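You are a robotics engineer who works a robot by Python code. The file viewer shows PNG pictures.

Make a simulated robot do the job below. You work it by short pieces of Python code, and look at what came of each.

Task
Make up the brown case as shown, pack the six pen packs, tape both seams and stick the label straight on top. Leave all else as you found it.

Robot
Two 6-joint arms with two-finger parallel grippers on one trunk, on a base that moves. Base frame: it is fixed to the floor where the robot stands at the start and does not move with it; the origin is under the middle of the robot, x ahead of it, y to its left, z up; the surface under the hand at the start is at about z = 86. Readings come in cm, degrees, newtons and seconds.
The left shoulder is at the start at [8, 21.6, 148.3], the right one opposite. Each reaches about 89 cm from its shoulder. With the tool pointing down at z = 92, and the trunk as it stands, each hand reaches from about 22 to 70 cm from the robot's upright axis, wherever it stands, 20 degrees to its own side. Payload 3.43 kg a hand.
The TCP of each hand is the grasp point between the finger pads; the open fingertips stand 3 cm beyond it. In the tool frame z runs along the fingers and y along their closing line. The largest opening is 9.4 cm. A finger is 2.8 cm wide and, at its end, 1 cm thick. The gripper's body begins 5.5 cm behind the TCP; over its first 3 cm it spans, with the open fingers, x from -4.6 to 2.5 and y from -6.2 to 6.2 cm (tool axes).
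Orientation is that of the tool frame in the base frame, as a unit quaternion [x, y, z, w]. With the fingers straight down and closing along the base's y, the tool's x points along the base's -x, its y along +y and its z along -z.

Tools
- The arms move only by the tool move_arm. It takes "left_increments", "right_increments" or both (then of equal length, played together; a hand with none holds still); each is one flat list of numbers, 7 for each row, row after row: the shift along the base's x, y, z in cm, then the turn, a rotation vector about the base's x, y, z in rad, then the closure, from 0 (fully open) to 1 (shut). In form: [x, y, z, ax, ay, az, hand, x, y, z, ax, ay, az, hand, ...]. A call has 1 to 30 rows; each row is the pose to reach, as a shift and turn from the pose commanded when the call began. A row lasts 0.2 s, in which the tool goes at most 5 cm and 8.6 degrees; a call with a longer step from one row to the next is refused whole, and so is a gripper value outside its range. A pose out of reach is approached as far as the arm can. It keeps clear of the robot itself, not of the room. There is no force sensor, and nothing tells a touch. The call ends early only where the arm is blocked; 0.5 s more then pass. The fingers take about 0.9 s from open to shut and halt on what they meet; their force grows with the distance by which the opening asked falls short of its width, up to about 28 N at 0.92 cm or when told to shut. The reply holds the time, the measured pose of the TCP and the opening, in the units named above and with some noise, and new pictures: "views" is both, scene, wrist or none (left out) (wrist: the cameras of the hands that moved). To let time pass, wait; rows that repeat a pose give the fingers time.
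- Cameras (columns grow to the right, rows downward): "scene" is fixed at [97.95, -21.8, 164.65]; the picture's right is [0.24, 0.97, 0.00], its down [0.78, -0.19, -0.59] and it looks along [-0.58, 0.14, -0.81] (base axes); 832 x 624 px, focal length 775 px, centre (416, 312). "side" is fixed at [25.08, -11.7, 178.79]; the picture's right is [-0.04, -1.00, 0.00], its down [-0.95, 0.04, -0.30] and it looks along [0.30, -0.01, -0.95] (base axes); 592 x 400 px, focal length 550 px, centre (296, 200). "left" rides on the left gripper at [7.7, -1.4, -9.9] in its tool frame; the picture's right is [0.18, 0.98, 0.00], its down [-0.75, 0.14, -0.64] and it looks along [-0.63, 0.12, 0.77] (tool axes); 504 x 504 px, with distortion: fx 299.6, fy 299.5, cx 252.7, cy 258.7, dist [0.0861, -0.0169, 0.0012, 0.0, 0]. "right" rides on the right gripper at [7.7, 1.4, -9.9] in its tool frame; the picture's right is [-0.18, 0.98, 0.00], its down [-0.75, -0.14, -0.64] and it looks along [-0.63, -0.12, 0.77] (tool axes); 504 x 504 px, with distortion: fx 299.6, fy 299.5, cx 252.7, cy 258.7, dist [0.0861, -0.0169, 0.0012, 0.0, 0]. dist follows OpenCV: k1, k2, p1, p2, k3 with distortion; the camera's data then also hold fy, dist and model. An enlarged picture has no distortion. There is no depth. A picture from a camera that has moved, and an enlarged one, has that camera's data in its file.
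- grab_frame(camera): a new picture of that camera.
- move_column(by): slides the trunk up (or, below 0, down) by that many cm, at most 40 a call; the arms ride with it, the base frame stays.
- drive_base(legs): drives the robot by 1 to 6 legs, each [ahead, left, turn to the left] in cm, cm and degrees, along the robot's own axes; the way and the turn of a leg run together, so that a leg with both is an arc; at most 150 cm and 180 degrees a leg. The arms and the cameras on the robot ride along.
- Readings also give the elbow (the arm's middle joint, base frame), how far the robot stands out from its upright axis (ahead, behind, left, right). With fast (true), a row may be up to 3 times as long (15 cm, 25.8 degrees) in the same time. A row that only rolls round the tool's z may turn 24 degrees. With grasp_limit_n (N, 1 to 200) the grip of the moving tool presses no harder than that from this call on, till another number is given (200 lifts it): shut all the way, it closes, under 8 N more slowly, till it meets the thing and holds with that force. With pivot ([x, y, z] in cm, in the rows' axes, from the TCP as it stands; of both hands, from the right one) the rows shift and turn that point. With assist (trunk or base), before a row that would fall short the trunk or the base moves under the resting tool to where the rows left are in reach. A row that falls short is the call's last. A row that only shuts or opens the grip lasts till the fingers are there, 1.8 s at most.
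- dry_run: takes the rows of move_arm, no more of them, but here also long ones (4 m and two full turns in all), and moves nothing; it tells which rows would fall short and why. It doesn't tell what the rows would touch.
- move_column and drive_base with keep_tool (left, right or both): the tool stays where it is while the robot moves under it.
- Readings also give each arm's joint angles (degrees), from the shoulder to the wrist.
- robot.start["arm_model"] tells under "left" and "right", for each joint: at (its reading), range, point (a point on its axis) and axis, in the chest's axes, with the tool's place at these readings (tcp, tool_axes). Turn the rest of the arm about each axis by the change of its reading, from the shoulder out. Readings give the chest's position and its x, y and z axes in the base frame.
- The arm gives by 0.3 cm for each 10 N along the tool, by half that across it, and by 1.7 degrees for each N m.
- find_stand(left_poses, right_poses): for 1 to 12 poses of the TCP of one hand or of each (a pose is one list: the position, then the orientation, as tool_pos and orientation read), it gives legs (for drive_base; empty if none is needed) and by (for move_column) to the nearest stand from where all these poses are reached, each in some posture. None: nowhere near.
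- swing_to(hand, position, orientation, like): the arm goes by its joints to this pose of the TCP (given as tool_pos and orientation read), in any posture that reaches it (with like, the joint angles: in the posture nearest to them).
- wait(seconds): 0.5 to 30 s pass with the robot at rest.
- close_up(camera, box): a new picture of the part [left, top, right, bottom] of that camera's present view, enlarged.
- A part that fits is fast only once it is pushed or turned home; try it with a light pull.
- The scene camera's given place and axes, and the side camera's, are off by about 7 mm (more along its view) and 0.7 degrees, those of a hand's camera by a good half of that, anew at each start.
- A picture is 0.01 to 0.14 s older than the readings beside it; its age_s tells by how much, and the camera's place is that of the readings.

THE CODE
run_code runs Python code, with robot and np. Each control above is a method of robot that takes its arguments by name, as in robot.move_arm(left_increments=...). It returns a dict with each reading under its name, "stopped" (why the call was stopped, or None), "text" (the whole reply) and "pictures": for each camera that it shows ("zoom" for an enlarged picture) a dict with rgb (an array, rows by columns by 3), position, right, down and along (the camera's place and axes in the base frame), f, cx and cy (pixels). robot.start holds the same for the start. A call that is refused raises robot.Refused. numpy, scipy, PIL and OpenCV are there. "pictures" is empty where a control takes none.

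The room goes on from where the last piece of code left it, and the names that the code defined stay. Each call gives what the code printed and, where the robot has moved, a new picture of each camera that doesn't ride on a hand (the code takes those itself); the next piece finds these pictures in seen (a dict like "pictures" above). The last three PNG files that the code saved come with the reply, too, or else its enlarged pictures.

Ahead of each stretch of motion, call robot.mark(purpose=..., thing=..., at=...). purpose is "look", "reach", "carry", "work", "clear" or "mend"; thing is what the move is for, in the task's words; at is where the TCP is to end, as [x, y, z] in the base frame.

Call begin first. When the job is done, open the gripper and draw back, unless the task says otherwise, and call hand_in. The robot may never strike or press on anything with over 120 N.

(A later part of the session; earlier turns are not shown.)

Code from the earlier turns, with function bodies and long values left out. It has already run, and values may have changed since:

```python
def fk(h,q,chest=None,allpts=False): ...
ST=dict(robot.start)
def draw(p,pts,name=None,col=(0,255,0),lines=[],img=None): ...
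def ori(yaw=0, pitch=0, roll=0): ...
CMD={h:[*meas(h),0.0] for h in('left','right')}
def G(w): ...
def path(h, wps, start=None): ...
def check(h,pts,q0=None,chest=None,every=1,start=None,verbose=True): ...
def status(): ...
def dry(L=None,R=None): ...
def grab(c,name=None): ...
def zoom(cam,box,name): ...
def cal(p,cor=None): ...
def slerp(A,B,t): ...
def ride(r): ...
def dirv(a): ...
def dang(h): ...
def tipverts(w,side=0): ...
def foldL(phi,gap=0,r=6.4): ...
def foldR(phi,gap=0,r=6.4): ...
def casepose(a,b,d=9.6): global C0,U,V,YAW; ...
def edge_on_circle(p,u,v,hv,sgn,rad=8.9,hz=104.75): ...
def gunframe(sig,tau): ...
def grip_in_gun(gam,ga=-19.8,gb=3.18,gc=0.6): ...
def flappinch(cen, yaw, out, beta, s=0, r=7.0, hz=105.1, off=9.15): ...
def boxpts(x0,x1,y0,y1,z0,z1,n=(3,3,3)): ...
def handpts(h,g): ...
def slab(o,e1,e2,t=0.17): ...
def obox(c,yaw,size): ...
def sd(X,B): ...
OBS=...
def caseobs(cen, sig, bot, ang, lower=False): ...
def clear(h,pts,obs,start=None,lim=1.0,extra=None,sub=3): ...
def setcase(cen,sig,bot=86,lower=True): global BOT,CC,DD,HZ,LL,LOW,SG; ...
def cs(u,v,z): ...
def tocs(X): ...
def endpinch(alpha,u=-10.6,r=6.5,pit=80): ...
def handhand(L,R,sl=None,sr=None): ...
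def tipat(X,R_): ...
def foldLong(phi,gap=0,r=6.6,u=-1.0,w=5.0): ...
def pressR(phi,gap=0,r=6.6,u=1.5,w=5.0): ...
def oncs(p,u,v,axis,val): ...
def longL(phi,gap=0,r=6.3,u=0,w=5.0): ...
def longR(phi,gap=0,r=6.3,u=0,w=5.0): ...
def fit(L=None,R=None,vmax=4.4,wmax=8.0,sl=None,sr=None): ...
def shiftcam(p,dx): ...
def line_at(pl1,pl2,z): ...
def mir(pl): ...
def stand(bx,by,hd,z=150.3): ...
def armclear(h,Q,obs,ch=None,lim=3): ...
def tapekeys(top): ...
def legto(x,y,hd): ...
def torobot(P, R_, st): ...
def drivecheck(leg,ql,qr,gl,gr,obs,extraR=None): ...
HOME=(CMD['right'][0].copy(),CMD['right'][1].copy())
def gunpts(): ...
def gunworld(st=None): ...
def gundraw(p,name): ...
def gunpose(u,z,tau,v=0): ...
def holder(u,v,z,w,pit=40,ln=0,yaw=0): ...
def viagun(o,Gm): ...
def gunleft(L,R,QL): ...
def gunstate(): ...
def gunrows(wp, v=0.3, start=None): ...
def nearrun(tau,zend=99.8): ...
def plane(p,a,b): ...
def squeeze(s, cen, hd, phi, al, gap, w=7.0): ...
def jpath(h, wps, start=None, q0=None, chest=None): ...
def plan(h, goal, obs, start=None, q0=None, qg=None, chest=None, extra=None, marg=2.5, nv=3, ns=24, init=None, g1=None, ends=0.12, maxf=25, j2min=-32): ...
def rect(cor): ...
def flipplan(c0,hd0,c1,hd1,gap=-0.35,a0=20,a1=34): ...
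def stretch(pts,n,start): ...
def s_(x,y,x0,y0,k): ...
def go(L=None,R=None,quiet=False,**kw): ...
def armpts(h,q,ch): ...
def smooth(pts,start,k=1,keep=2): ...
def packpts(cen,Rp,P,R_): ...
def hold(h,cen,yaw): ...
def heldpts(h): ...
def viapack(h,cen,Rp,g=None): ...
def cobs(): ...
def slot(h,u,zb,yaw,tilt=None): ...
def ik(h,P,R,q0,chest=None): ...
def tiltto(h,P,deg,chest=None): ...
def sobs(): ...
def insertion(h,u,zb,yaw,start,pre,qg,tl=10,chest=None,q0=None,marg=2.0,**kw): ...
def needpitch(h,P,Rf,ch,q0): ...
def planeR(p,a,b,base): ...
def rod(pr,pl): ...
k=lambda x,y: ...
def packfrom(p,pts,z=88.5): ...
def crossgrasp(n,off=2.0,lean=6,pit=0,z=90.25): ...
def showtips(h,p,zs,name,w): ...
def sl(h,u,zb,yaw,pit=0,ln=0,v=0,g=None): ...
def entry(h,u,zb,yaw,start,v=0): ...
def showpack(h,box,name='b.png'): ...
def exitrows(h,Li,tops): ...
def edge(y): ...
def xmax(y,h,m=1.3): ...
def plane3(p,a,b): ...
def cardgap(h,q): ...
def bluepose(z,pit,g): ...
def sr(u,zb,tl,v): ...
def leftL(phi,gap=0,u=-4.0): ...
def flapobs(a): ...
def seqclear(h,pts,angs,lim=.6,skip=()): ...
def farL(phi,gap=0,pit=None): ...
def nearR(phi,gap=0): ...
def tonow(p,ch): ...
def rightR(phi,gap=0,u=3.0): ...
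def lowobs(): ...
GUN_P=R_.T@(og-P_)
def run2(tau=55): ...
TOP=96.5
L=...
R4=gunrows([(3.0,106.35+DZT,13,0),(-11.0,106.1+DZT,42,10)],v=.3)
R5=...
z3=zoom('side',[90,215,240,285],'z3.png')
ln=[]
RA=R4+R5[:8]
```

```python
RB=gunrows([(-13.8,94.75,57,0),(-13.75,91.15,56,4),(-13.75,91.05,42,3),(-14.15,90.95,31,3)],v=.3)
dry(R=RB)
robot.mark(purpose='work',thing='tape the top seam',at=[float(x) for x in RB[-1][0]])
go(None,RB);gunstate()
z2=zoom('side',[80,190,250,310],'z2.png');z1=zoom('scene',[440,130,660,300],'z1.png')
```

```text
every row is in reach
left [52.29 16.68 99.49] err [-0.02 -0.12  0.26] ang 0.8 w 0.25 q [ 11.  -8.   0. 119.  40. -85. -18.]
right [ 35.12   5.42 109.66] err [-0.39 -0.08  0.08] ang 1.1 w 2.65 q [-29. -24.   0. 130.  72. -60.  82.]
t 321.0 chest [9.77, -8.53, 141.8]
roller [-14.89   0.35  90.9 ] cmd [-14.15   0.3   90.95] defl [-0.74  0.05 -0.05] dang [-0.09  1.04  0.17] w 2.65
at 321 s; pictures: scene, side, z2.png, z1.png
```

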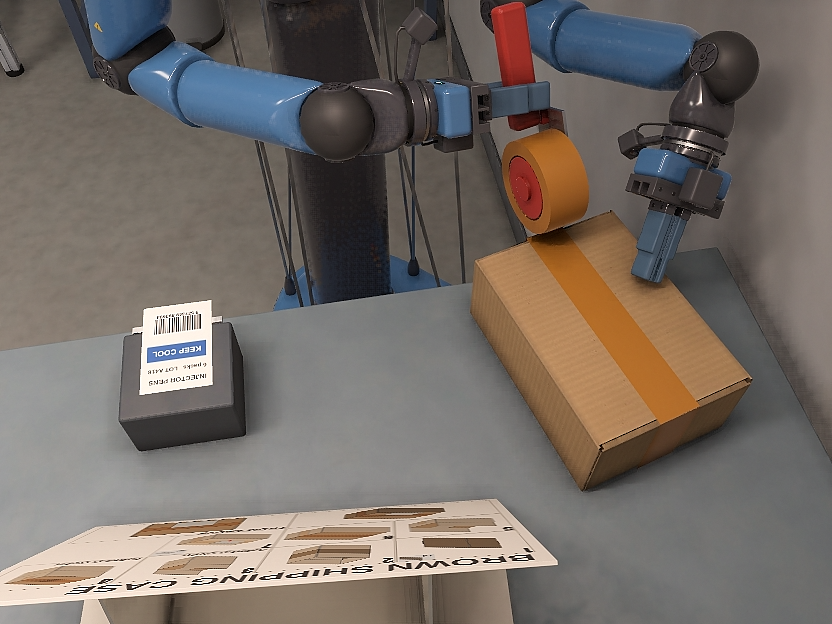

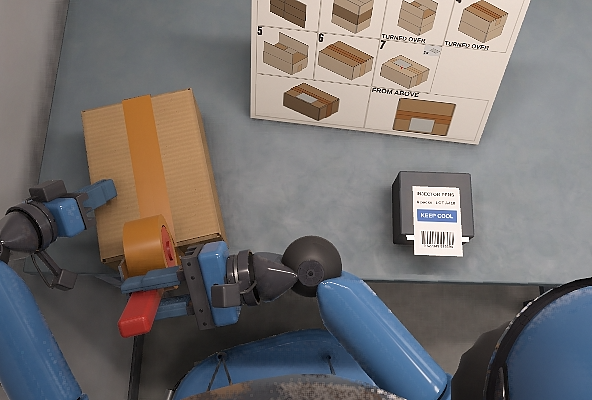

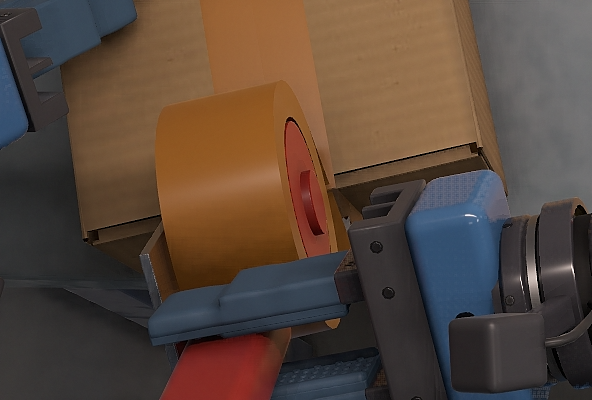

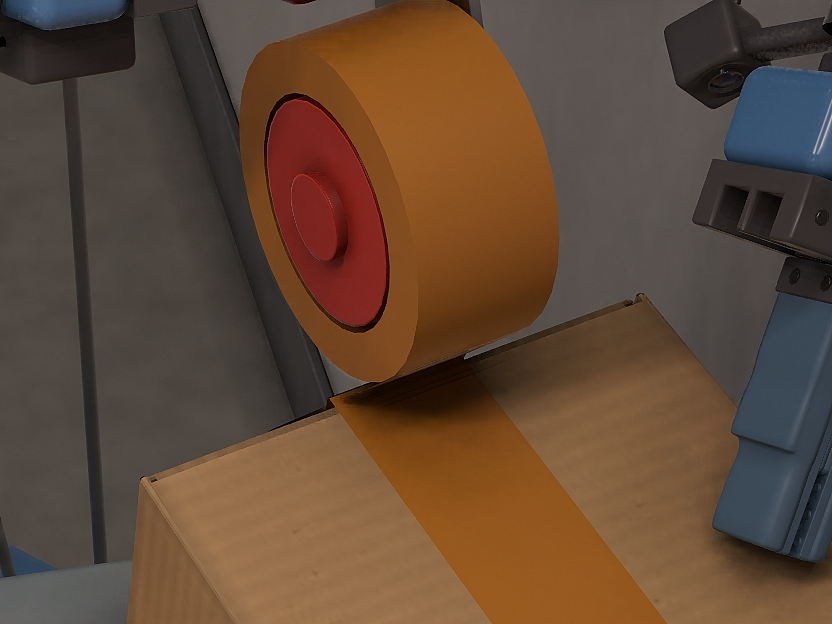

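```python
RC=gunrows([(-14.15,90.95,31,0),(-16,91.0,34,2),(-17.5,92.0,42,2)],v=.3)
check('right',RC);dry(R=RC)
robot.mark(purpose='clear',thing='tape gun off the case',at=[float(x) for x in RC[-1][0]])
go(None,RC);gunstate()
z2=zoom('side',[80,200,250,315],'z2.png');z1=zoom('scene',[440,90,660,260],'z1.png');gundraw(z1,'z1.png');pl=grab('left','l.png')
```

```text
right n 4 step 2.0 4.0 bad [] 
  min [-42. -34.   0. 130.  71. -57.  67.] max [-30. -26.   0. 133.  72. -43.  79.] end [-42. -34.   0. 133.  71. -43.  67.]
every row is in reach
left [52.31 16.7  99.48] err [ 0.   -0.1   0.25] ang 0.7 w 0.19 q [ 11.  -8.   0. 119.  40. -85. -18.]
right [ 28.68   4.23 108.93] err [-0.18 -0.04  0.1 ] ang 0.5 w 2.64 q [-43. -34.   0. 133.  71. -43.  68.]
t 322.2 chest [10.01, -8.58, 141.85]
roller [-17.75   0.38  92.06] cmd [-17.5   0.3  92. ] defl [-0.25  0.08  0.06] dang [-0.02  0.22  0.44] w 2.64
at 322 s; pictures: scene, side, z2.png, z1.png, l.png
```

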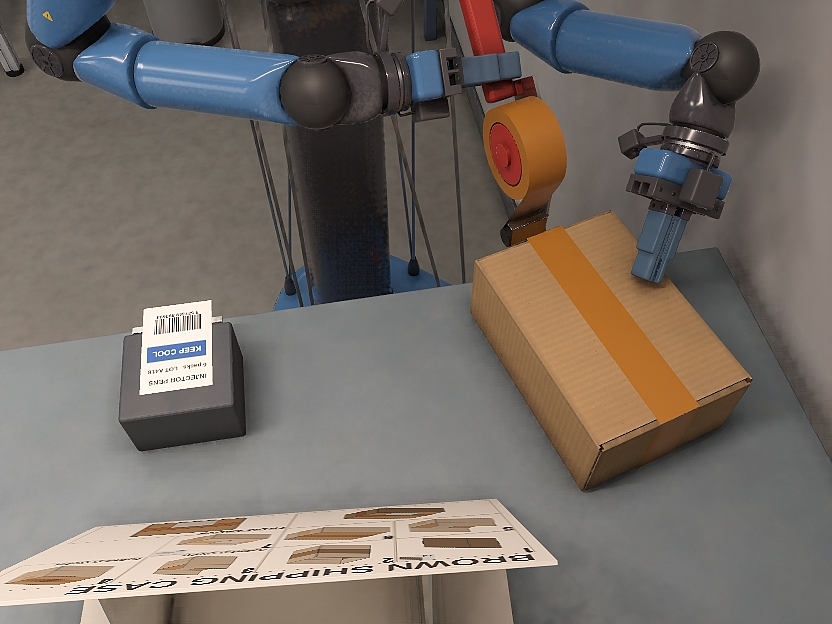

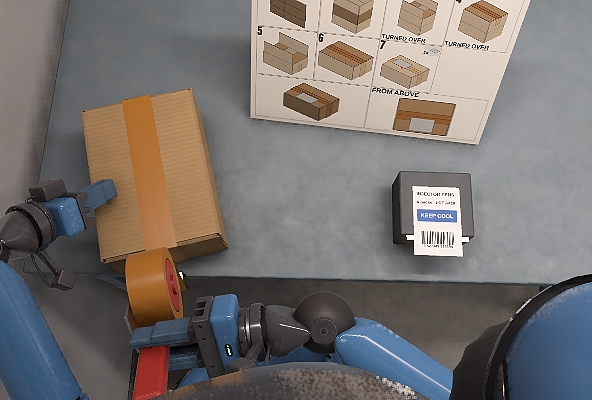

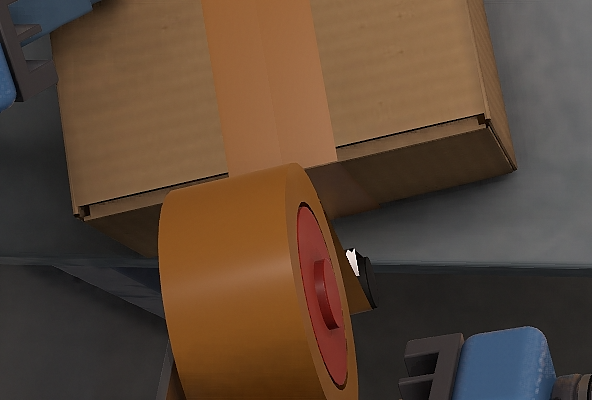

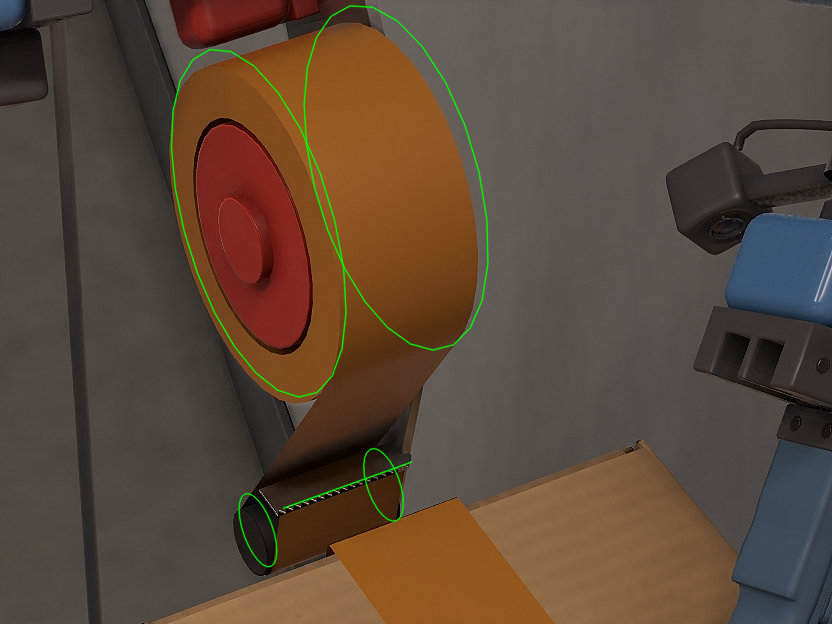

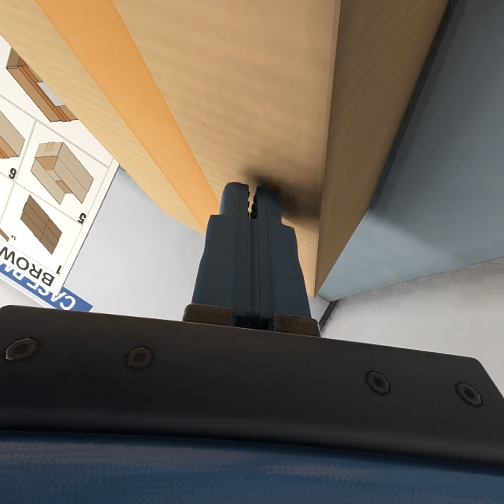

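```python
Hh=(HOME[0]+[0,0,.2],HOME[1],1.0)
for st in [(14,-8,20,141.8),(16,-8,20,141.8),(18,-8,20,141.8),(20,-8,12,141.8),(22,-8,12,141.8),(20,-8,16,141.8),(20,-8,20,141.8),(24,-8,20,141.8)]:
    ch=stand(*st)
    q,e=ik('right',*Hh[:2],np.array([0,50,0,40,0,-80,0.]),ch);q2,e2=ik('right',Hh[0]+[-3,0,14],Hh[1],q,ch)
    p=fk('right',q,ch,True)[2]
    print(st,q.round(),round(e,2),q2.round(),round(e2,2),'elbow',p[3].round(0),'xmax',round(xmax(st[1],st[2]),1));armclear('right',[q],lowobs(),ch)
LAB=np.array([41.9,-35.65,93.3]);LYAW=-4.3
def labpick(ov=1.9,roll=90,back=0,dz=0,g=1.0,psi=0):
    d=dirv(LYAW+psi);return LAB+d*(ov-3-back)+[0,0,dz],ori(LYAW+psi,90,roll),g
def labplace(th=23,roll=90,v=-4.7,ov=1.9,dz=0,uf=5.65,g=1.0):
    R_=ori(SG,90-th,roll);return cs(uf,v,TOP+dz)-R_[:,2]*(11.3-ov+3),R_,g
for st in [(-10,-10,0,141.8),(-5,-10,0,141.8),(0,-10,0,141.8),(-5,-12,10,141.8),(-5,-8,-10,141.8),(0,-8,-15,141.8),(-10,-10,10,141.8),(-5,-10,0,150),(-5,-10,0,133)]:
    ch=stand(*st);print(st)
    for roll in(90,-90):
        for seed in([-20,0,0,90,0,40,roll],[-20,0,0,90,0,40,-roll]):
            q,e=ik('right',*labpick(roll=roll,back=4)[:2],np.array(seed,float),ch)
            if e<.3:
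                q2,e2=ik('right',*labplace(roll=roll)[:2],q+[20,0,0,0,40,0,-30],ch);print('   ',roll,q.round(),q2.round(),round(e2,1));break
```

```text
(14, -8, 20, 141.8) [-12.  57.   0.  12.  -4. -61.  28.] 0.72 [ -14.   43.    0.   64.   -4. -100.   27.] 0.0 elbow [ 56.  -8. 125.] xmax 25.7
   arm right clear
(16, -8, 20, 141.8) [-13.  49.   0.  28.  -4. -70.  29.] 0.0 [ -15.   40.    0.   70.   -4. -103.   28.] 0.0 elbow [ 56.  -9. 121.] xmax 25.7
   arm right clear
(18, -8, 20, 141.8) [-14.  42.   0.  41.  -4. -76.  29.] 0.0 [ -16.   37.    0.   75.   -4. -105.   29.] 0.0 elbow [ 55. -10. 117.] xmax 25.7
   arm right clear
(20, -8, 12, 141.8) [-24.  48.   0.  29.  -4. -71.  31.] 0.0 [ -25.   40.    0.   70.   -4. -103.   30.] 0.0 elbow [ 56. -10. 120.] xmax 27.0
   arm right clear
(22, -8, 12, 141.8) [-25.  42.   0.  41.  -4. -76.  32.] 0.0 [ -27.   37.    0.   75.   -4. -106.   31.] 0.0 elbow [ 56. -11. 117.] xmax 27.0
   arm right clear
(20, -8, 16, 141.8) [-20.  42.   0.  41.  -4. -76.  30.] 0.0 [ -21.   37.    0.   75.   -4. -106.   30.] 0.0 elbow [ 55. -11. 117.] xmax 26.3
   arm right clear
(20, -8, 20, 141.8) [-16.  37.   0.  50.  -4. -80.  30.] 0.0 [ -17.   35.    0.   80.   -4. -108.   30.] 0.0 elbow [ 55. -11. 115.] xmax 25.7
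   arm right clear
(24, -8, 20, 141.8) [-18.  30.   0.  62.  -4. -85.  32.] 0.0 [ -20.   30.    0.   88.   -5. -111.   32.] 0.0 elbow [ 56. -12. 112.] xmax 25.7
   arm right clear
(-10, -10, 0, 141.8)
Traceback (most recent call last):
  File "code236", line 16, in <module>
    q,e=ik('right',*labpick(roll=roll,back=4)[:2],np.array(seed,float),ch)
                    ~~~~~~~^^^^^^^^^^^^^^^^^^
  File "code236", line 9, in labpick
    d=dirv(LYAW+psi);return LAB+d*(ov-3-back)+[0,0,dz],ori(LYAW+psi,90,roll),g
                                                       ~~~^^^^^^^^^^^^^^^^^^
  File "code8", line 9, in ori
    return Rz(yaw)@Ry(-pitch)@RD@Rz(roll)
           ~~~~~~~~~~~~~~~~~~^~~
ValueError: setting an array element with a sequence. The requested array has an inhomogeneous shape after 2 dimensions. The detected shape was (30, 3) + inhomogeneous part.
at 322 s; pictures: none, as the robot has not moved
```

```python
RD=np.diag([-1.,1.,-1.]);print(ori(5.9,8).round(2),np.abs(holder(-2.5,7,TOP-.55,.3,35,33)[1]-CMD['left'][1]).max())
for st in [(-10,-10,0,141.8),(-5,-10,0,141.8),(0,-10,0,141.8),(-5,-12,10,141.8),(-5,-8,-10,141.8),(0,-8,-15,141.8),(-10,-10,10,141.8),(-5,-10,0,150),(-5,-10,0,133)]:
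    ch=stand(*st);print(st)
    for roll in(90,-90):
        for seed in([-20,0,0,90,0,40,roll],[-20,0,0,90,0,40,-roll]):
            q,e=ik('right',*labpick(roll=roll,back=4)[:2],np.array(seed,float),ch)
            if e<.3:
                q2,e2=ik('right',*labplace(roll=roll)[:2],q+[20,0,0,0,40,0,-30],ch);print('   ',roll,q.round(),q2.round(),round(e2,1));break
```

```text
[[-0.99 -0.1   0.14]
 [-0.1   0.99  0.01]
 [-0.14  0.   -0.99]] 2.220446049250313e-16
(-10, -10, 0, 141.8)
    90 [  7. -22.   0.  94.  -7.  19.  97.] [-42.  20.   0.  77. -45. -43. 140.] 0.0
    -90 [  7. -22.   0.  94.  -8.  19. -83.] [-42.  20.   0.  77. -45. -43. -40.] 0.0
(-5, -10, 0, 141.8)
    90 [  9. -29.   0.  98. -13.  22. 102.] [-47.  14.   0.  86. -47. -48. 141.] 0.0
    -90 [  9. -29.   0.  98. -13.  22. -78.] [-47.  14.   0.  86. -47. -48. -39.] 0.0
(0, -10, 0, 141.8)
    90 [ 14. -36.   0. 101. -22.  27. 110.] [-52.   9.   0.  93. -49. -53. 144.] 0.0
    -90 [ 14. -36.   0. 101. -22.  27. -70.] [-52.   9.   0.  93. -49. -53. -36.] 0.0
(-5, -12, 10, 141.8)
    90 [ 21. -34.   0. 100. -15.  25. 104.] [-40.  11.   0.  90. -49. -52. 143.] 0.0
    -90 [ 21. -34.   0. 100. -16.  25. -76.] [-40.  11.   0.  90. -49. -52. -37.] 0.0
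(-5, -8, -10, 141.8)
    90 [  0. -24.   0.  95. -18.  20. 107.] [-52.  18.   0.  81. -44. -44. 138.] 0.0
    -90 [  0. -24.   0.  95. -18.  20. -73.] [-52.  18.   0.  81. -44. -44. -42.] 0.0
(0, -8, -15, 141.8)
    90 [ -4. -28.   0.  97. -19.  22. 108.] [-60.  14.   0.  85. -46. -47. 140.] 0.0
    -90 [ -4. -28.   0.  97. -19.  22. -72.] [-60.  14.   0.  85. -46. -47. -40.] 0.0
(-10, -10, 10, 141.8)
    90 [ 25. -27.   0.  97. -28.  23. 116.] [-34.  14.   0.  86. -44. -46. 138.] 0.0
    -90 [ 25. -27.   0.  97. -28.  23. -64.] [-34.  14.   0.  86. -44. -46. -42.] 0.0
(-5, -10, 0, 150)
    90 [  9. -22.   0.  76.  -8.  36.  97.] [-47.  15.   0.  69. -60. -39. 159.] 0.0
    -90 [  9. -22.   0.  76.  -8.  36. -83.] [-47.  15.   0.  69. -60. -39. -21.] 0.0
(-5, -10, 0, 133)
    90 [  9. -34.   0. 117. -33.   9. 123.] [-47.  17.   0.  98. -39. -59. 128.] 0.0
    -90 [  9. -34.   0. 117. -34.   9. -57.] [-47.  17.   0.  98. -39. -59. -52.] 0.0
at 322 s; pictures: none, as the robot has not moved
```

```python
SA=(21.5,-8,13,141.8);chA=stand(*SA)
above=(HOME[0]+[-2.5,-.3,11],HOME[1],1.0)
gA=tonow(above,chA);print(gA[0])
Lw=holder(-6.5,8.5,TOP+7,.3,35,14)
L=path('left',[(CMD['left'][0]+[-.5,.3,2.5],None,None,2),(*Lw,4)])
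QL=check('left',L);clear('left',L,OBS,lim=2.5)
obs=lowobs();pl_=fk('left',QL[-1],None,True)[2]
print(Lw[0],pl_[3],pl_[5])
def segbox(a,b,r):
    a=np.array(a);b=np.array(b);x=(b-a)/np.linalg.norm(b-a);y=np.cross([0,0,1.],x);y/=np.linalg.norm(y);return ((a+b)/2,np.c_[x,y,np.cross(x,y)],np.array([np.linalg.norm(b-a)/2+r*.7,r,r]))
obs['lh']=segbox(Lw[0]+Lw[1][:,2]*0,pl_[5],5.5);obs['lf']=segbox(pl_[3],pl_[5],5)
qA=ik('right',*above[:2],np.array([-25,40,0,65,-4,-100,30.]),chA)[0];print(qA.round())
R=plan('right',gA,obs,qg=qA,extra=gunpts(),g1=G(2.6),marg=3.0,j2min=-35)
QR=check('right',R);clear('right',R,lowobs(),extra=gunpts(),lim=2.5);gunleft(L,R,QL)
dry(L+[L[-1]]*(len(R)-len(L)),R)
for p,q in zip(R[::2],QR[::2]):print(p[0].round(1),(p[0]+p[1]@GUN_P).round(1),q.round())
```

```text
[ 69.89   5.79 100.47]
left n 6 step 1.8 4.8 bad [] 
  min [  1. -11.   0. 121.  15. -95. -16.] max [ 12.  -7.   0. 141.  40. -87.  -0.] end [  1. -11.   0. 141.  15. -95.  -0.]
   left clear
[ 48.25  16.51 106.84] [ 10.03  13.45 105.61] [ 36.13  19.32 123.13]
[ -25.   36.    0.   71.   -4. -100.   31.]
plan right rows 26 short of margin {'case': -0.8, 'lh': -0.4}
right n 26 step 4.2 7.5 bad [] 
  min [ -44.  -32.    0.   71.   -4. -112.   31.] max [  4.  36.   0. 145.  65. -51. 112.] end [ -25.   36.    0.   71.   -4. -100.   31.]
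   right ('roll', 'case') {6: 2.1, 7: 2.2}
   right ('blade', 'case') {6: 2.1, 7: 2.1}
   right ('roller', 'card') {15: 2.5}
   right ('tip', 'case') {25: 0.7}
   right ('plate', 'case') {25: 0.6}
   right ('handle', 'case') {25: 1.8}
   gun-lefthand [ 5.4  4.5  4.   4.3  4.9  6.1  6.6  6.1  5.9  5.1  6.   7.3  9.3 12.1 15.5 19.3 23.3 26.4 26.7 24.7 22.2 20.2 17.7 15.7 13.9 10.7] 
   gun-leftarm [ 6.  5.  5.  5.  4.  3.  3.  5.  6.  8. 10. 12. 15. 19. 22. 26. 30. 32. 33. 32. 30. 28. 26. 25. 23. 22.]
every row is in reach
[ 27.3   4.9 109.3] [37.5  7.5 92.2] [-44. -32.   0. 135.  65. -51.  75.]
[ 26.    5.  109.2] [35.8  5.  91.6] [-44. -26.   0. 139.  53. -69.  91.]
[ 27.8   4.1 108.7] [38.  -0.6 91.9] [-43. -19.   0. 142.  42. -87. 104.]
[ 32.7   2.7 109.2] [43.  -6.7 94.6] [ -40.  -12.    0.  145.   31. -102.  112.]
[ 40.5   1.3 111.2] [ 51.2 -10.6  99.1] [ -33.   -3.    0.  144.   24. -111.  109.]
[ 48.3  -0.1 113.6] [ 60.7 -12.5 103.8] [ -25.    4.    0.  141.   21. -112.   98.]
[ 55.7  -2.5 116.2] [ 70.3 -14.7 109.4] [ -16.   10.    0.  138.   21. -111.   83.]
[ 62.7  -6.1 118.9] [ 79.1 -17.5 116.1] [  -7.   16.    0.  133.   21. -108.   67.]
[ 69.  -10.6 121.5] [ 86.5 -20.3 123.3] [   1.   22.    0.  128.   24. -105.   49.]
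[ 72.  -11.6 121.4] [ 91.  -17.4 125. ] [   4.   27.    0.  120.   28. -107.   34.]
[ 71.2  -6.  116.4] [ 91.2  -8.8 117.1] [  -3.   30.    0.  109.   25. -111.   32.]
[ 71.3  -0.5 110.2] [ 91.3  -2.8 109.1] [ -12.   32.    0.   95.   16. -109.   32.]
[ 70.7   4.1 103.5] [ 90.7   2.1 102.3] [ -21.   35.    0.   79.    2. -103.   31.]
at 322 s; pictures: scene, side
```

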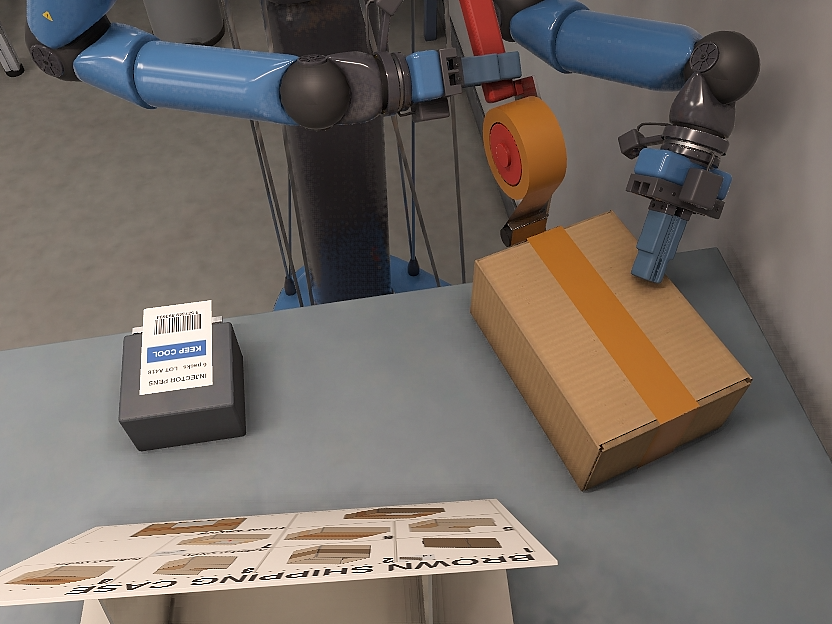

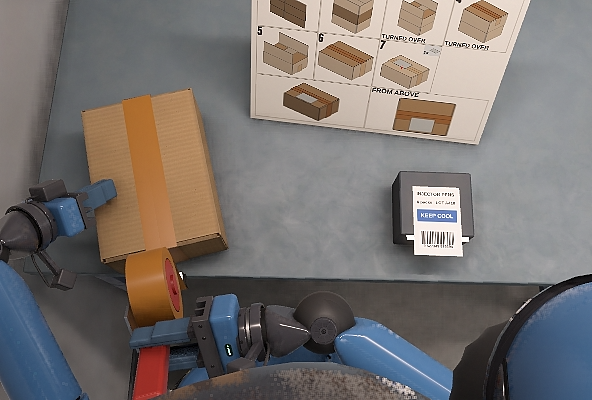

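```python
above=(HOME[0]+[-2.5,-.3,14],HOME[1],1.0);gA=tonow(above,chA)
qA=ik('right',*above[:2],np.array([-25,40,0,65,-4,-100,30.]),chA)[0]
w1=gunpose(-15.5,101.5,46,.0)
Rm=slerp(w1[1],gA[1],.5)
R0=path('right',[(*w1,4),(np.array([49,3.5,112.5]),Rm,1.0,8),(*gA,8)])
Q0=check('right',R0);clear('right',R0,lowobs(),extra=gunpts(),lim=2.5);gunleft(L,R0,QL)
for p,q in zip(R0[::2],Q0[::2]):print(p[0].round(1),(p[0]+p[1]@GUN_P).round(1),q.round())
dry(L+[L[-1]]*(len(R0)-len(L)),R0)
```

```text
right n 20 step 3.2 6.0 bad [(4, 0.6, 9), (5, 0.6, 10), (12, 0.4, 5), (13, 1.2, 5), (14, 1.5, 5), (15, 1.3, 6), (16, 0.6, 6)] 
  min [ -43.  -34.    0.   74.   -4. -115.   30.] max [-20.  37.   0. 147.  65. -44.  86.] end [ -25.   37.    0.   74.   -4. -105.   30.]
   right ('roller', 'case') {0: 2.5, 1: 2.3}
   gun-lefthand [ 6.6  6.6  5.9  4.8  3.7  3.   3.   3.2  3.5  4.   4.4  5.8  6.6  6.4  6.9  8.4  8.9  9.7 11.  11.6] 
   gun-leftarm [ 7.  7.  8.  7.  6.  6.  6.  7.  7.  8.  9. 10. 12. 14. 15. 16. 17. 18. 20. 21.]
[ 28.9   4.2 111.9] [40.   6.9 95.3] [-43. -34.   0. 138.  65. -44.  74.]
[ 29.4   4.2 116.7] [ 41.    6.9 100.5] [-42. -31.   0. 146.  58. -50.  83.]
[ 30.6   4.1 117.4] [ 43.2   5.9 101.8] [-37. -27.   0. 147.  56. -61.  85.]
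[ 34.5   3.9 116.5] [ 48.5   4.  102. ] [-29. -16.   0. 147.  53. -82.  86.]
[ 40.2   3.7 115. ] [ 55.6   2.4 102.1] [-23.  -4.   0. 141.  51. -98.  83.]
[ 46.3   3.5 113.3] [ 63.    1.2 102.3] [ -20.    6.    0.  131.   47. -109.   76.]
[ 51.5   3.5 111.6] [ 69.4   0.6 102.8] [ -20.   14.    0.  122.   38. -115.   66.]
[ 56.6   3.9 109.7] [ 75.4   0.9 103.1] [ -21.   20.    0.  111.   26. -115.   54.]
[ 61.9   4.5 107.4] [ 81.4   1.8 103.3] [ -23.   27.    0.   98.   14. -115.   43.]
[ 67.2   5.3 104.8] [ 87.2   3.4 103.1] [ -24.   34.    0.   83.    1. -110.   34.]
right hand would fall short: row 5, 6, 7, 13, 14, 15, 16, 17, 18, 19 (row 5: joint 3 at its end (1 is at the shoulder); short by 0.8 cm and 6.0 degrees; another posture of the arm reaches the last pose; with assist the robot looks for a place from which the rows are in reach)
at 322 s; pictures: scene, side
```

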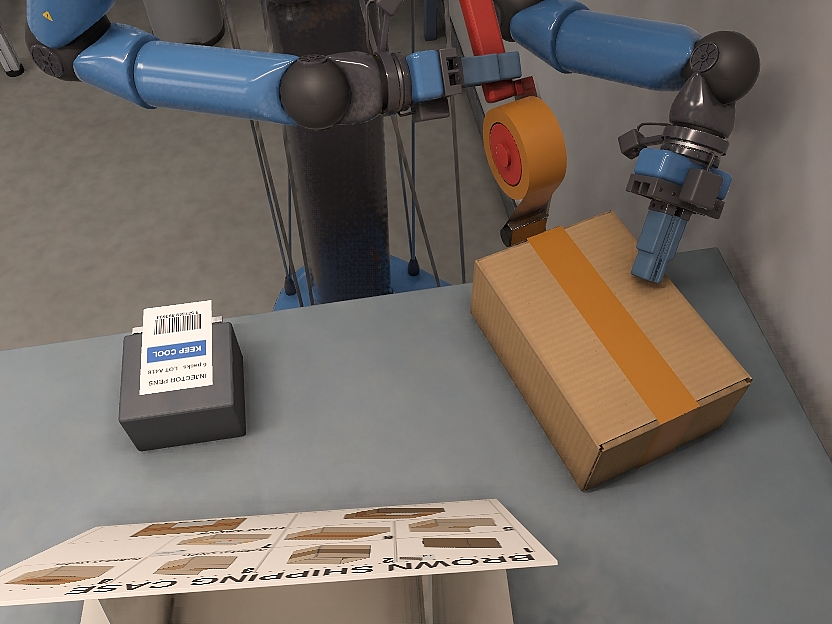

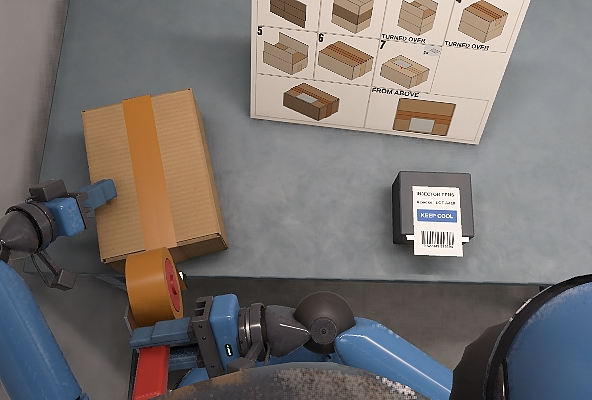

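```python
init=[Q0[4],Q0[9],Q0[14]]
init=[np.clip(q,[-200,-33,0,0,-200,-108,-200],[200,200,0,142,200,200,200]) for q in init]
R=plan('right',gA,obs,qg=qA,extra=gunpts(),g1=G(2.6),marg=3.0,j2min=-35,init=init,maxf=12)
QR=check('right',R);clear('right',R,lowobs(),extra=gunpts(),lim=2.5);gunleft(L,R,QL)
dry(L+[L[-1]]*(len(R)-len(L)),R)
for p,q in zip(R[::2],QR[::2]):print(p[0].round(1),(p[0]+p[1]@GUN_P).round(1),q.round())
```

```text
plan right rows 18 short of margin {}
right n 18 step 4.0 7.2 bad [] 
  min [ -36.  -34.    0.   74.   -4. -112.   30.] max [-15.  37.   0. 144.  77. -49.  94.] end [ -25.   37.    0.   74.   -4. -105.   30.]
   right clear
   gun-lefthand [ 6.9  7.3  6.8  6.6  6.9  7.   7.1  7.   7.   6.6  5.9  5.6  6.8  7.7  8.2  9.3 10.7 11.6] 
   gun-leftarm [ 9. 11. 11. 11. 11. 10.  9.  9.  9. 10. 12. 14. 15. 16. 17. 18. 20. 21.]
every row is in reach
[ 30.5   3.2 112.3] [39.5  6.4 94.5] [-36. -34.   0. 137.  75. -49.  73.]
[ 34.    1.5 118.6] [ 41.7   5.4 100.4] [-20. -26.   0. 144.  76. -69.  88.]
[ 38.5   1.8 118.7] [ 48.8   2.7 101.4] [-16. -13.   0. 144.  67. -86.  94.]
[ 43.4   2.  117.1] [ 56.1  -0.5 101.7] [-15.  -3.   0. 140.  57. -97.  93.]
[ 48.1   2.1 114.6] [ 62.9  -3.1 102. ] [ -16.    4.    0.  135.   46. -105.   86.]
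[ 52.4   2.4 111.5] [ 69.   -4.1 102.2] [ -18.   10.    0.  127.   35. -110.   75.]
[ 56.6   3.  108.2] [ 74.7  -3.3 102.1] [ -21.   16.    0.  116.   23. -112.   62.]
[ 61.9   4.2 105.5] [ 81.1  -0.8 102.1] [ -23.   24.    0.  101.   11. -111.   49.]
[ 67.5   5.4 103.8] [ 87.4   2.6 102.5] [ -24.   33.    0.   83.    1. -107.   36.]
at 322 s; pictures: scene, side
```

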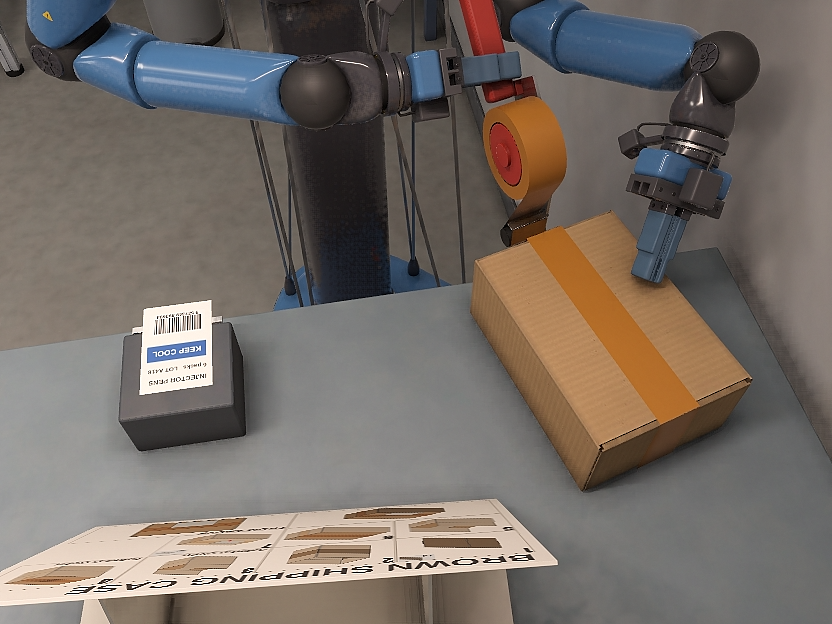

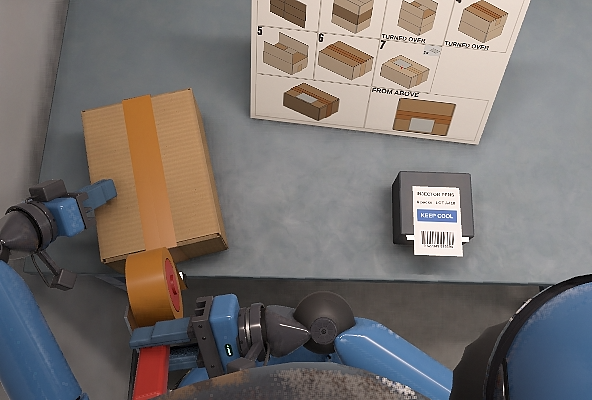

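```python
robot.mark(purpose='carry',thing='tape gun',at=[float(x) for x in R[-1][0]])
go(L,R)
z2=zoom('side',[85,205,240,290],'z2.png');ps=grab('scene','s.png');gundraw(ps,'s.png');pd=grab('side','sd.png');gundraw(pd,'sd.png')
```

```text
left [ 48.14  16.53 106.58] err [-0.11  0.02 -0.26] ang 0.5 w 0.33 q [ -0. -12.   0. 141.  15. -95.   0.]
right [ 69.92   5.8  103.42] err [ 0.04  0.01 -0.05] ang 0.5 w 2.64 q [ -25.   38.    0.   74.   -4. -105.   30.]
t 326.9 chest [10.28, -8.35, 141.81]
at 327 s; pictures: scene, side, z2.png, s.png, sd.png
```

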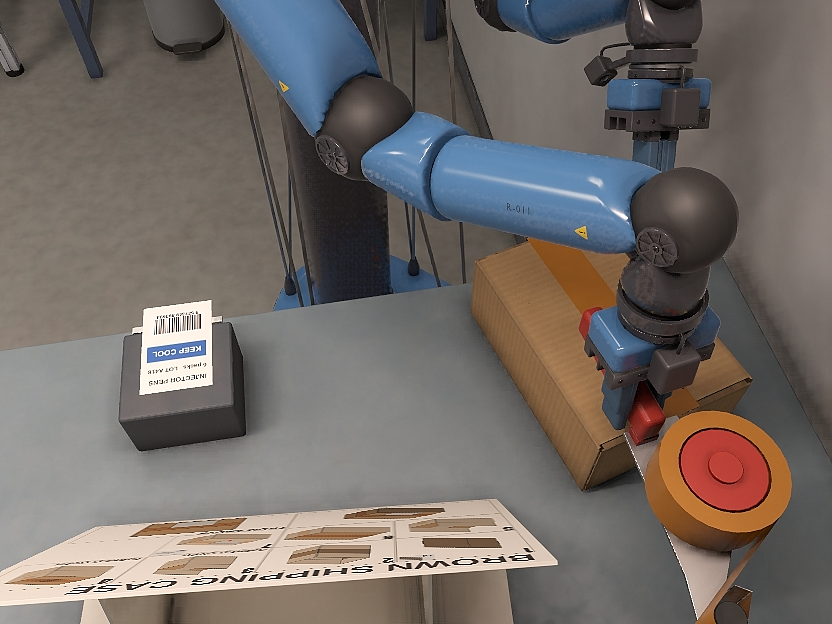

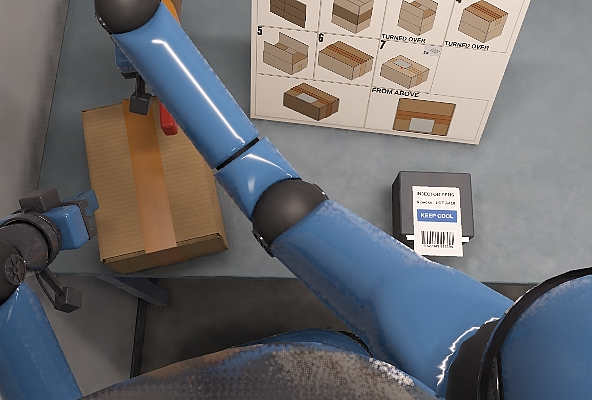

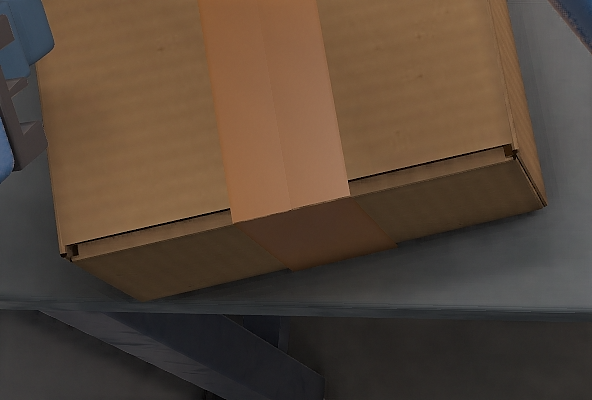

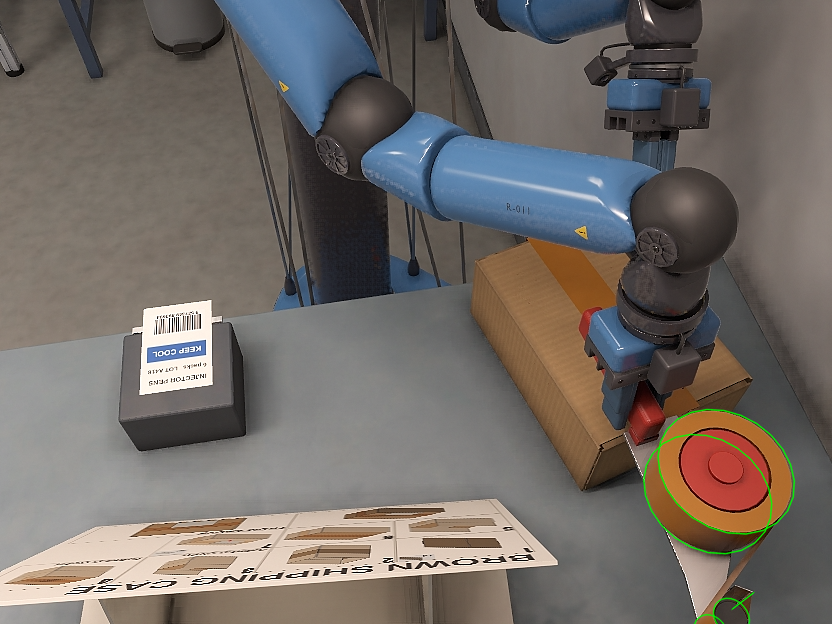

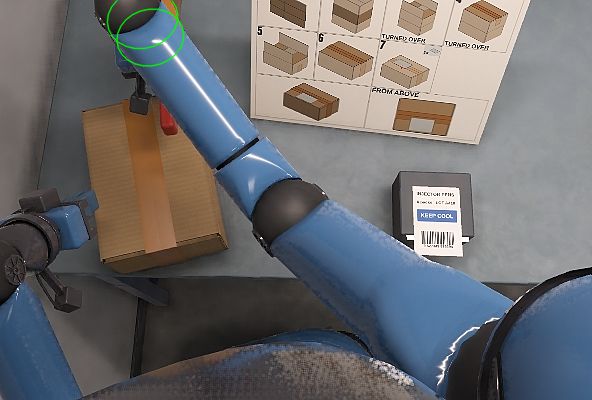

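```python
z2=zoom('side',[125,232,205,285],'z2.png')
from PIL import Image
a=z2['rgb'].astype(float);rr=a[...,0]/(a[...,1]+1);import cv2
rr=cv2.GaussianBlur(rr,(0,0),1.5);print(np.percentile(rr,[5,50,95]))
Image.fromarray(np.hstack([np.clip(a*2.2,0,255),np.repeat(np.clip((rr-1.2)*600,0,255)[...,None],3,2)]).astype('uint8')).save('z2.png')
leg=legto(*SA[:3]);print(leg)
drivecheck(leg,np.array(ST['left_joint angles'],float),np.array(ST['right_joint angles'],float),CMD['left'][2],G(2.6),lowobs(),extraR=gunpts())
```

```text
[0.93 1.29 1.43]
[10.991709981231063, -1.5661547984185684, 1.0]
   left clear
   right clear
   ends 21.5 -8.0 13.0 [ 59.1   17.39 106.63] [ 81.03   7.25 103.48]
at 327 s; pictures: z2.png
```

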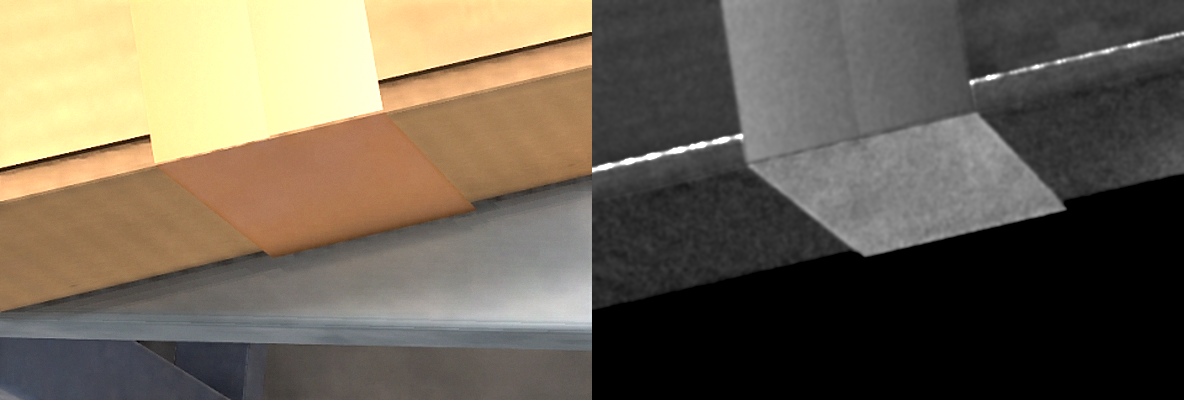

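```python
robot.mark(purpose='carry',thing='tape gun',at=[81.0,7.3,103.5])
r=robot.drive_base(legs=[leg]);ride(r);status();print(ST['robot x, y, heading'])
pr=grab('right','r.png');ps=grab('scene','s.png');gundraw(ps,'s.png')
o,Gm=gunworld();print(o,Gm.round(3))
```

```text
left [ 59.12  17.75 106.55] err [0. 0. 0.] ang 0.0 w 0.33 q [  0. -12.   0. 141.  15. -95.   0.]
right [ 80.84   7.66 103.39] err [0. 0. 0.] ang 0.0 w 2.64 q [ -25.   37.    0.   75.   -4. -105.   30.]
t 329.1 chest [21.42, -7.59, 141.84]
[21.06, -7.8, 13.1]
[100.94   6.62 102.74] [[ 0.99 -0.1   0.  ]
 [ 0.1   0.99 -0.  ]
 [-0.    0.    1.  ]]
at 329 s; pictures: scene, side, r.png, s.png
```

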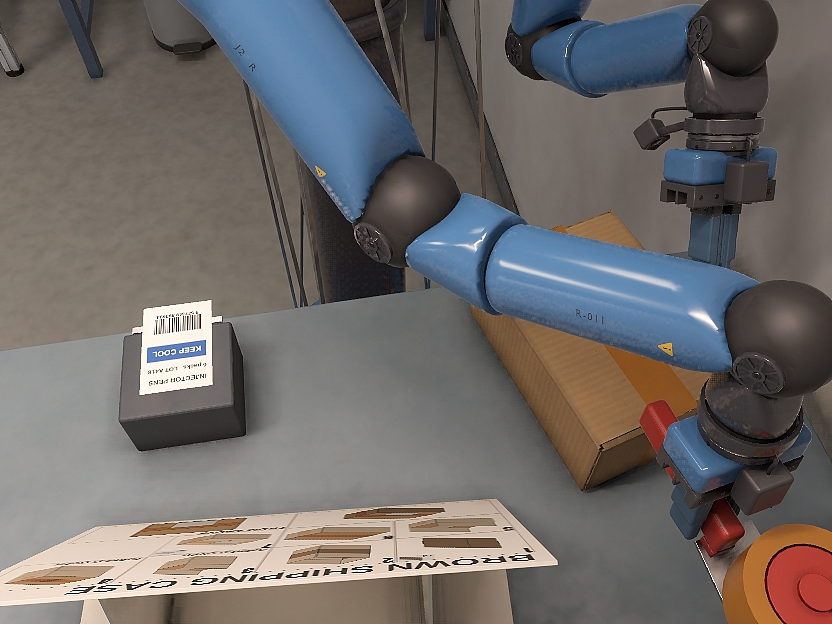

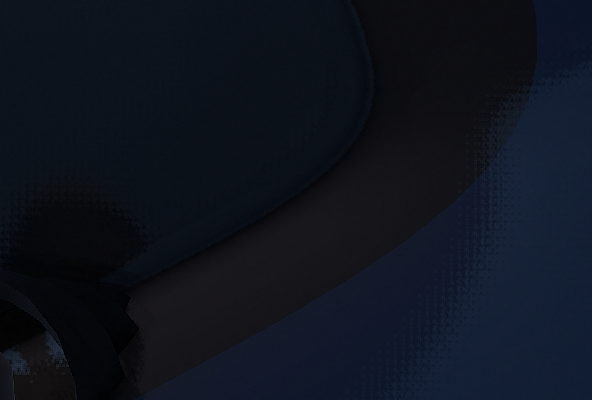

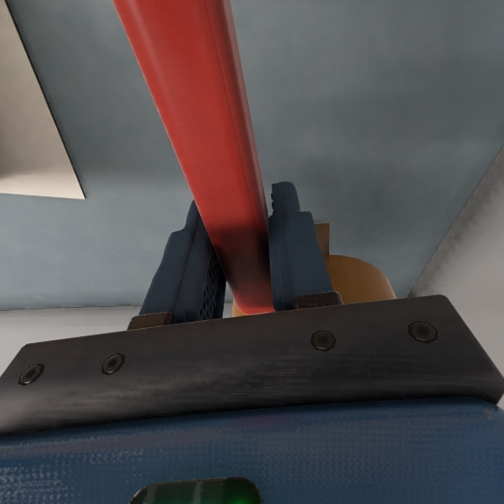

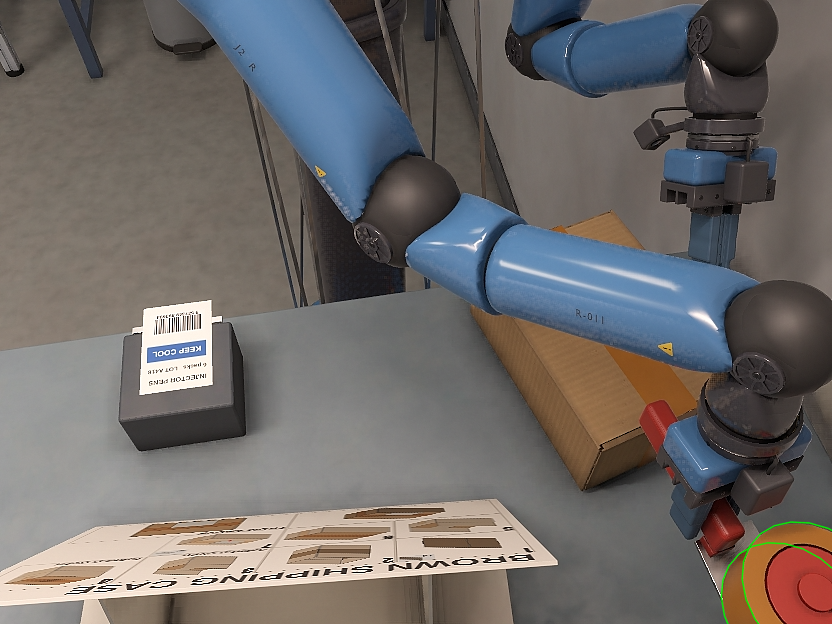

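```python
PH=HOME[0]+[.6,0,.15]
R=path('right',[(PH+[-.3,0,6.5],HOME[1],None,2),(PH+[0,0,1.2],None,None,2),(PH,None,None,2)])
Ro=path('right',[(None,None,G(5.5),2),(PH+[-.3,0,5],None,G(5.5),2),(PH+[-2,0,13.5],None,G(5.0),2)],start=R[-1])
QR=check('right',R+Ro);dry(R=R+Ro);clear('right',R,lowobs(),extra=gunpts(),lim=2.5);clear('right',Ro,lowobs(),start=R[-1],lim=2.5);armclear('right',QR,lowobs())
```

```text
right n 12 step 4.9 0.0 bad [] 
  min [ -24.   39.    0.   39.   -4. -103.   30.] max [-23.  43.   0.  71.  -4. -75.  31.] end [ -24.   39.    0.   71.   -4. -103.   30.]
every row is in reach
   right ('handle', 'case') {0: 2.2, 1: 2.4}
   right ('tip', 'table') {3: 1.5, 4: 0.7, 5: 0.3}
   right ('roller', 'table') {3: 1.6, 4: 0.7, 5: 0.4}
   right ('roll', 'table') {3: 1.6, 4: 0.8, 5: 0.4}
   right ('blade', 'table') {3: 1.6, 4: 0.7, 5: 0.4}
   right ('plate', 'table') {3: 1.3, 4: 0.5, 5: 0.1}
   right ('handle', 'table') {4: 1.7, 5: 1.4}
   right ('cam', 'case') {4: 2.4, 5: 2.3}
   right ('finger', 'table') {5: 2.3}
   right ('tip', 'table') {0: 0.3, 1: 0.3, 2: 0.9}
   right ('finger', 'table') {0: 2.3, 1: 2.3}
   right ('cam', 'case') {0: 2.3, 1: 2.3, 2: 2.4}
   arm right clear
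at 329 s; pictures: scene, side
```

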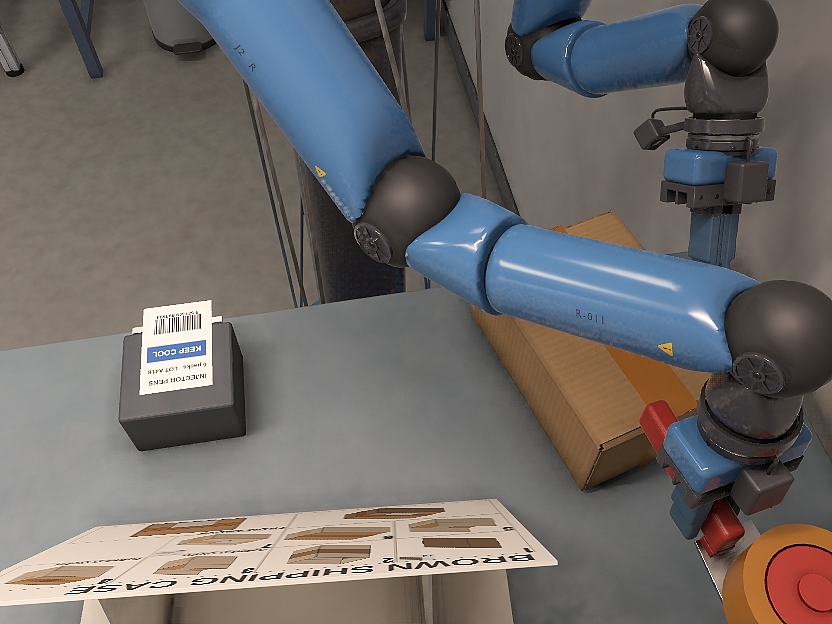

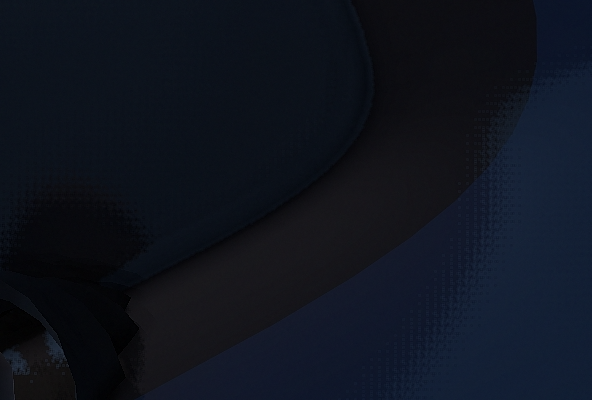

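```python
R=path('right',[(PH+[-.3,0,6.5],HOME[1],None,2),(PH+[0,0,1.2],None,None,2),(PH,None,None,2)])
R=fit(None,R)[1]
robot.mark(purpose='carry',thing='tape gun',at=[float(x) for x in PH])
go(None,R);print(dang('right'));pr=grab('right','r.png')
```

```text
left [ 58.84  17.77 106.5 ] err [-0.28  0.02 -0.05] ang 0.2 w 0.33 q [  0. -12.   0. 141.  15. -95.   0.]
right [84.13  7.4  89.75] err [-0.07 -0.18  0.25] ang 0.5 w 2.64 q [-23.  42.   0.  41.  -4. -76.  31.]
t 330.8 chest [21.37, -7.61, 141.82]
[-0.04 -0.5  -0.04]
at 331 s; pictures: scene, side, r.png
```

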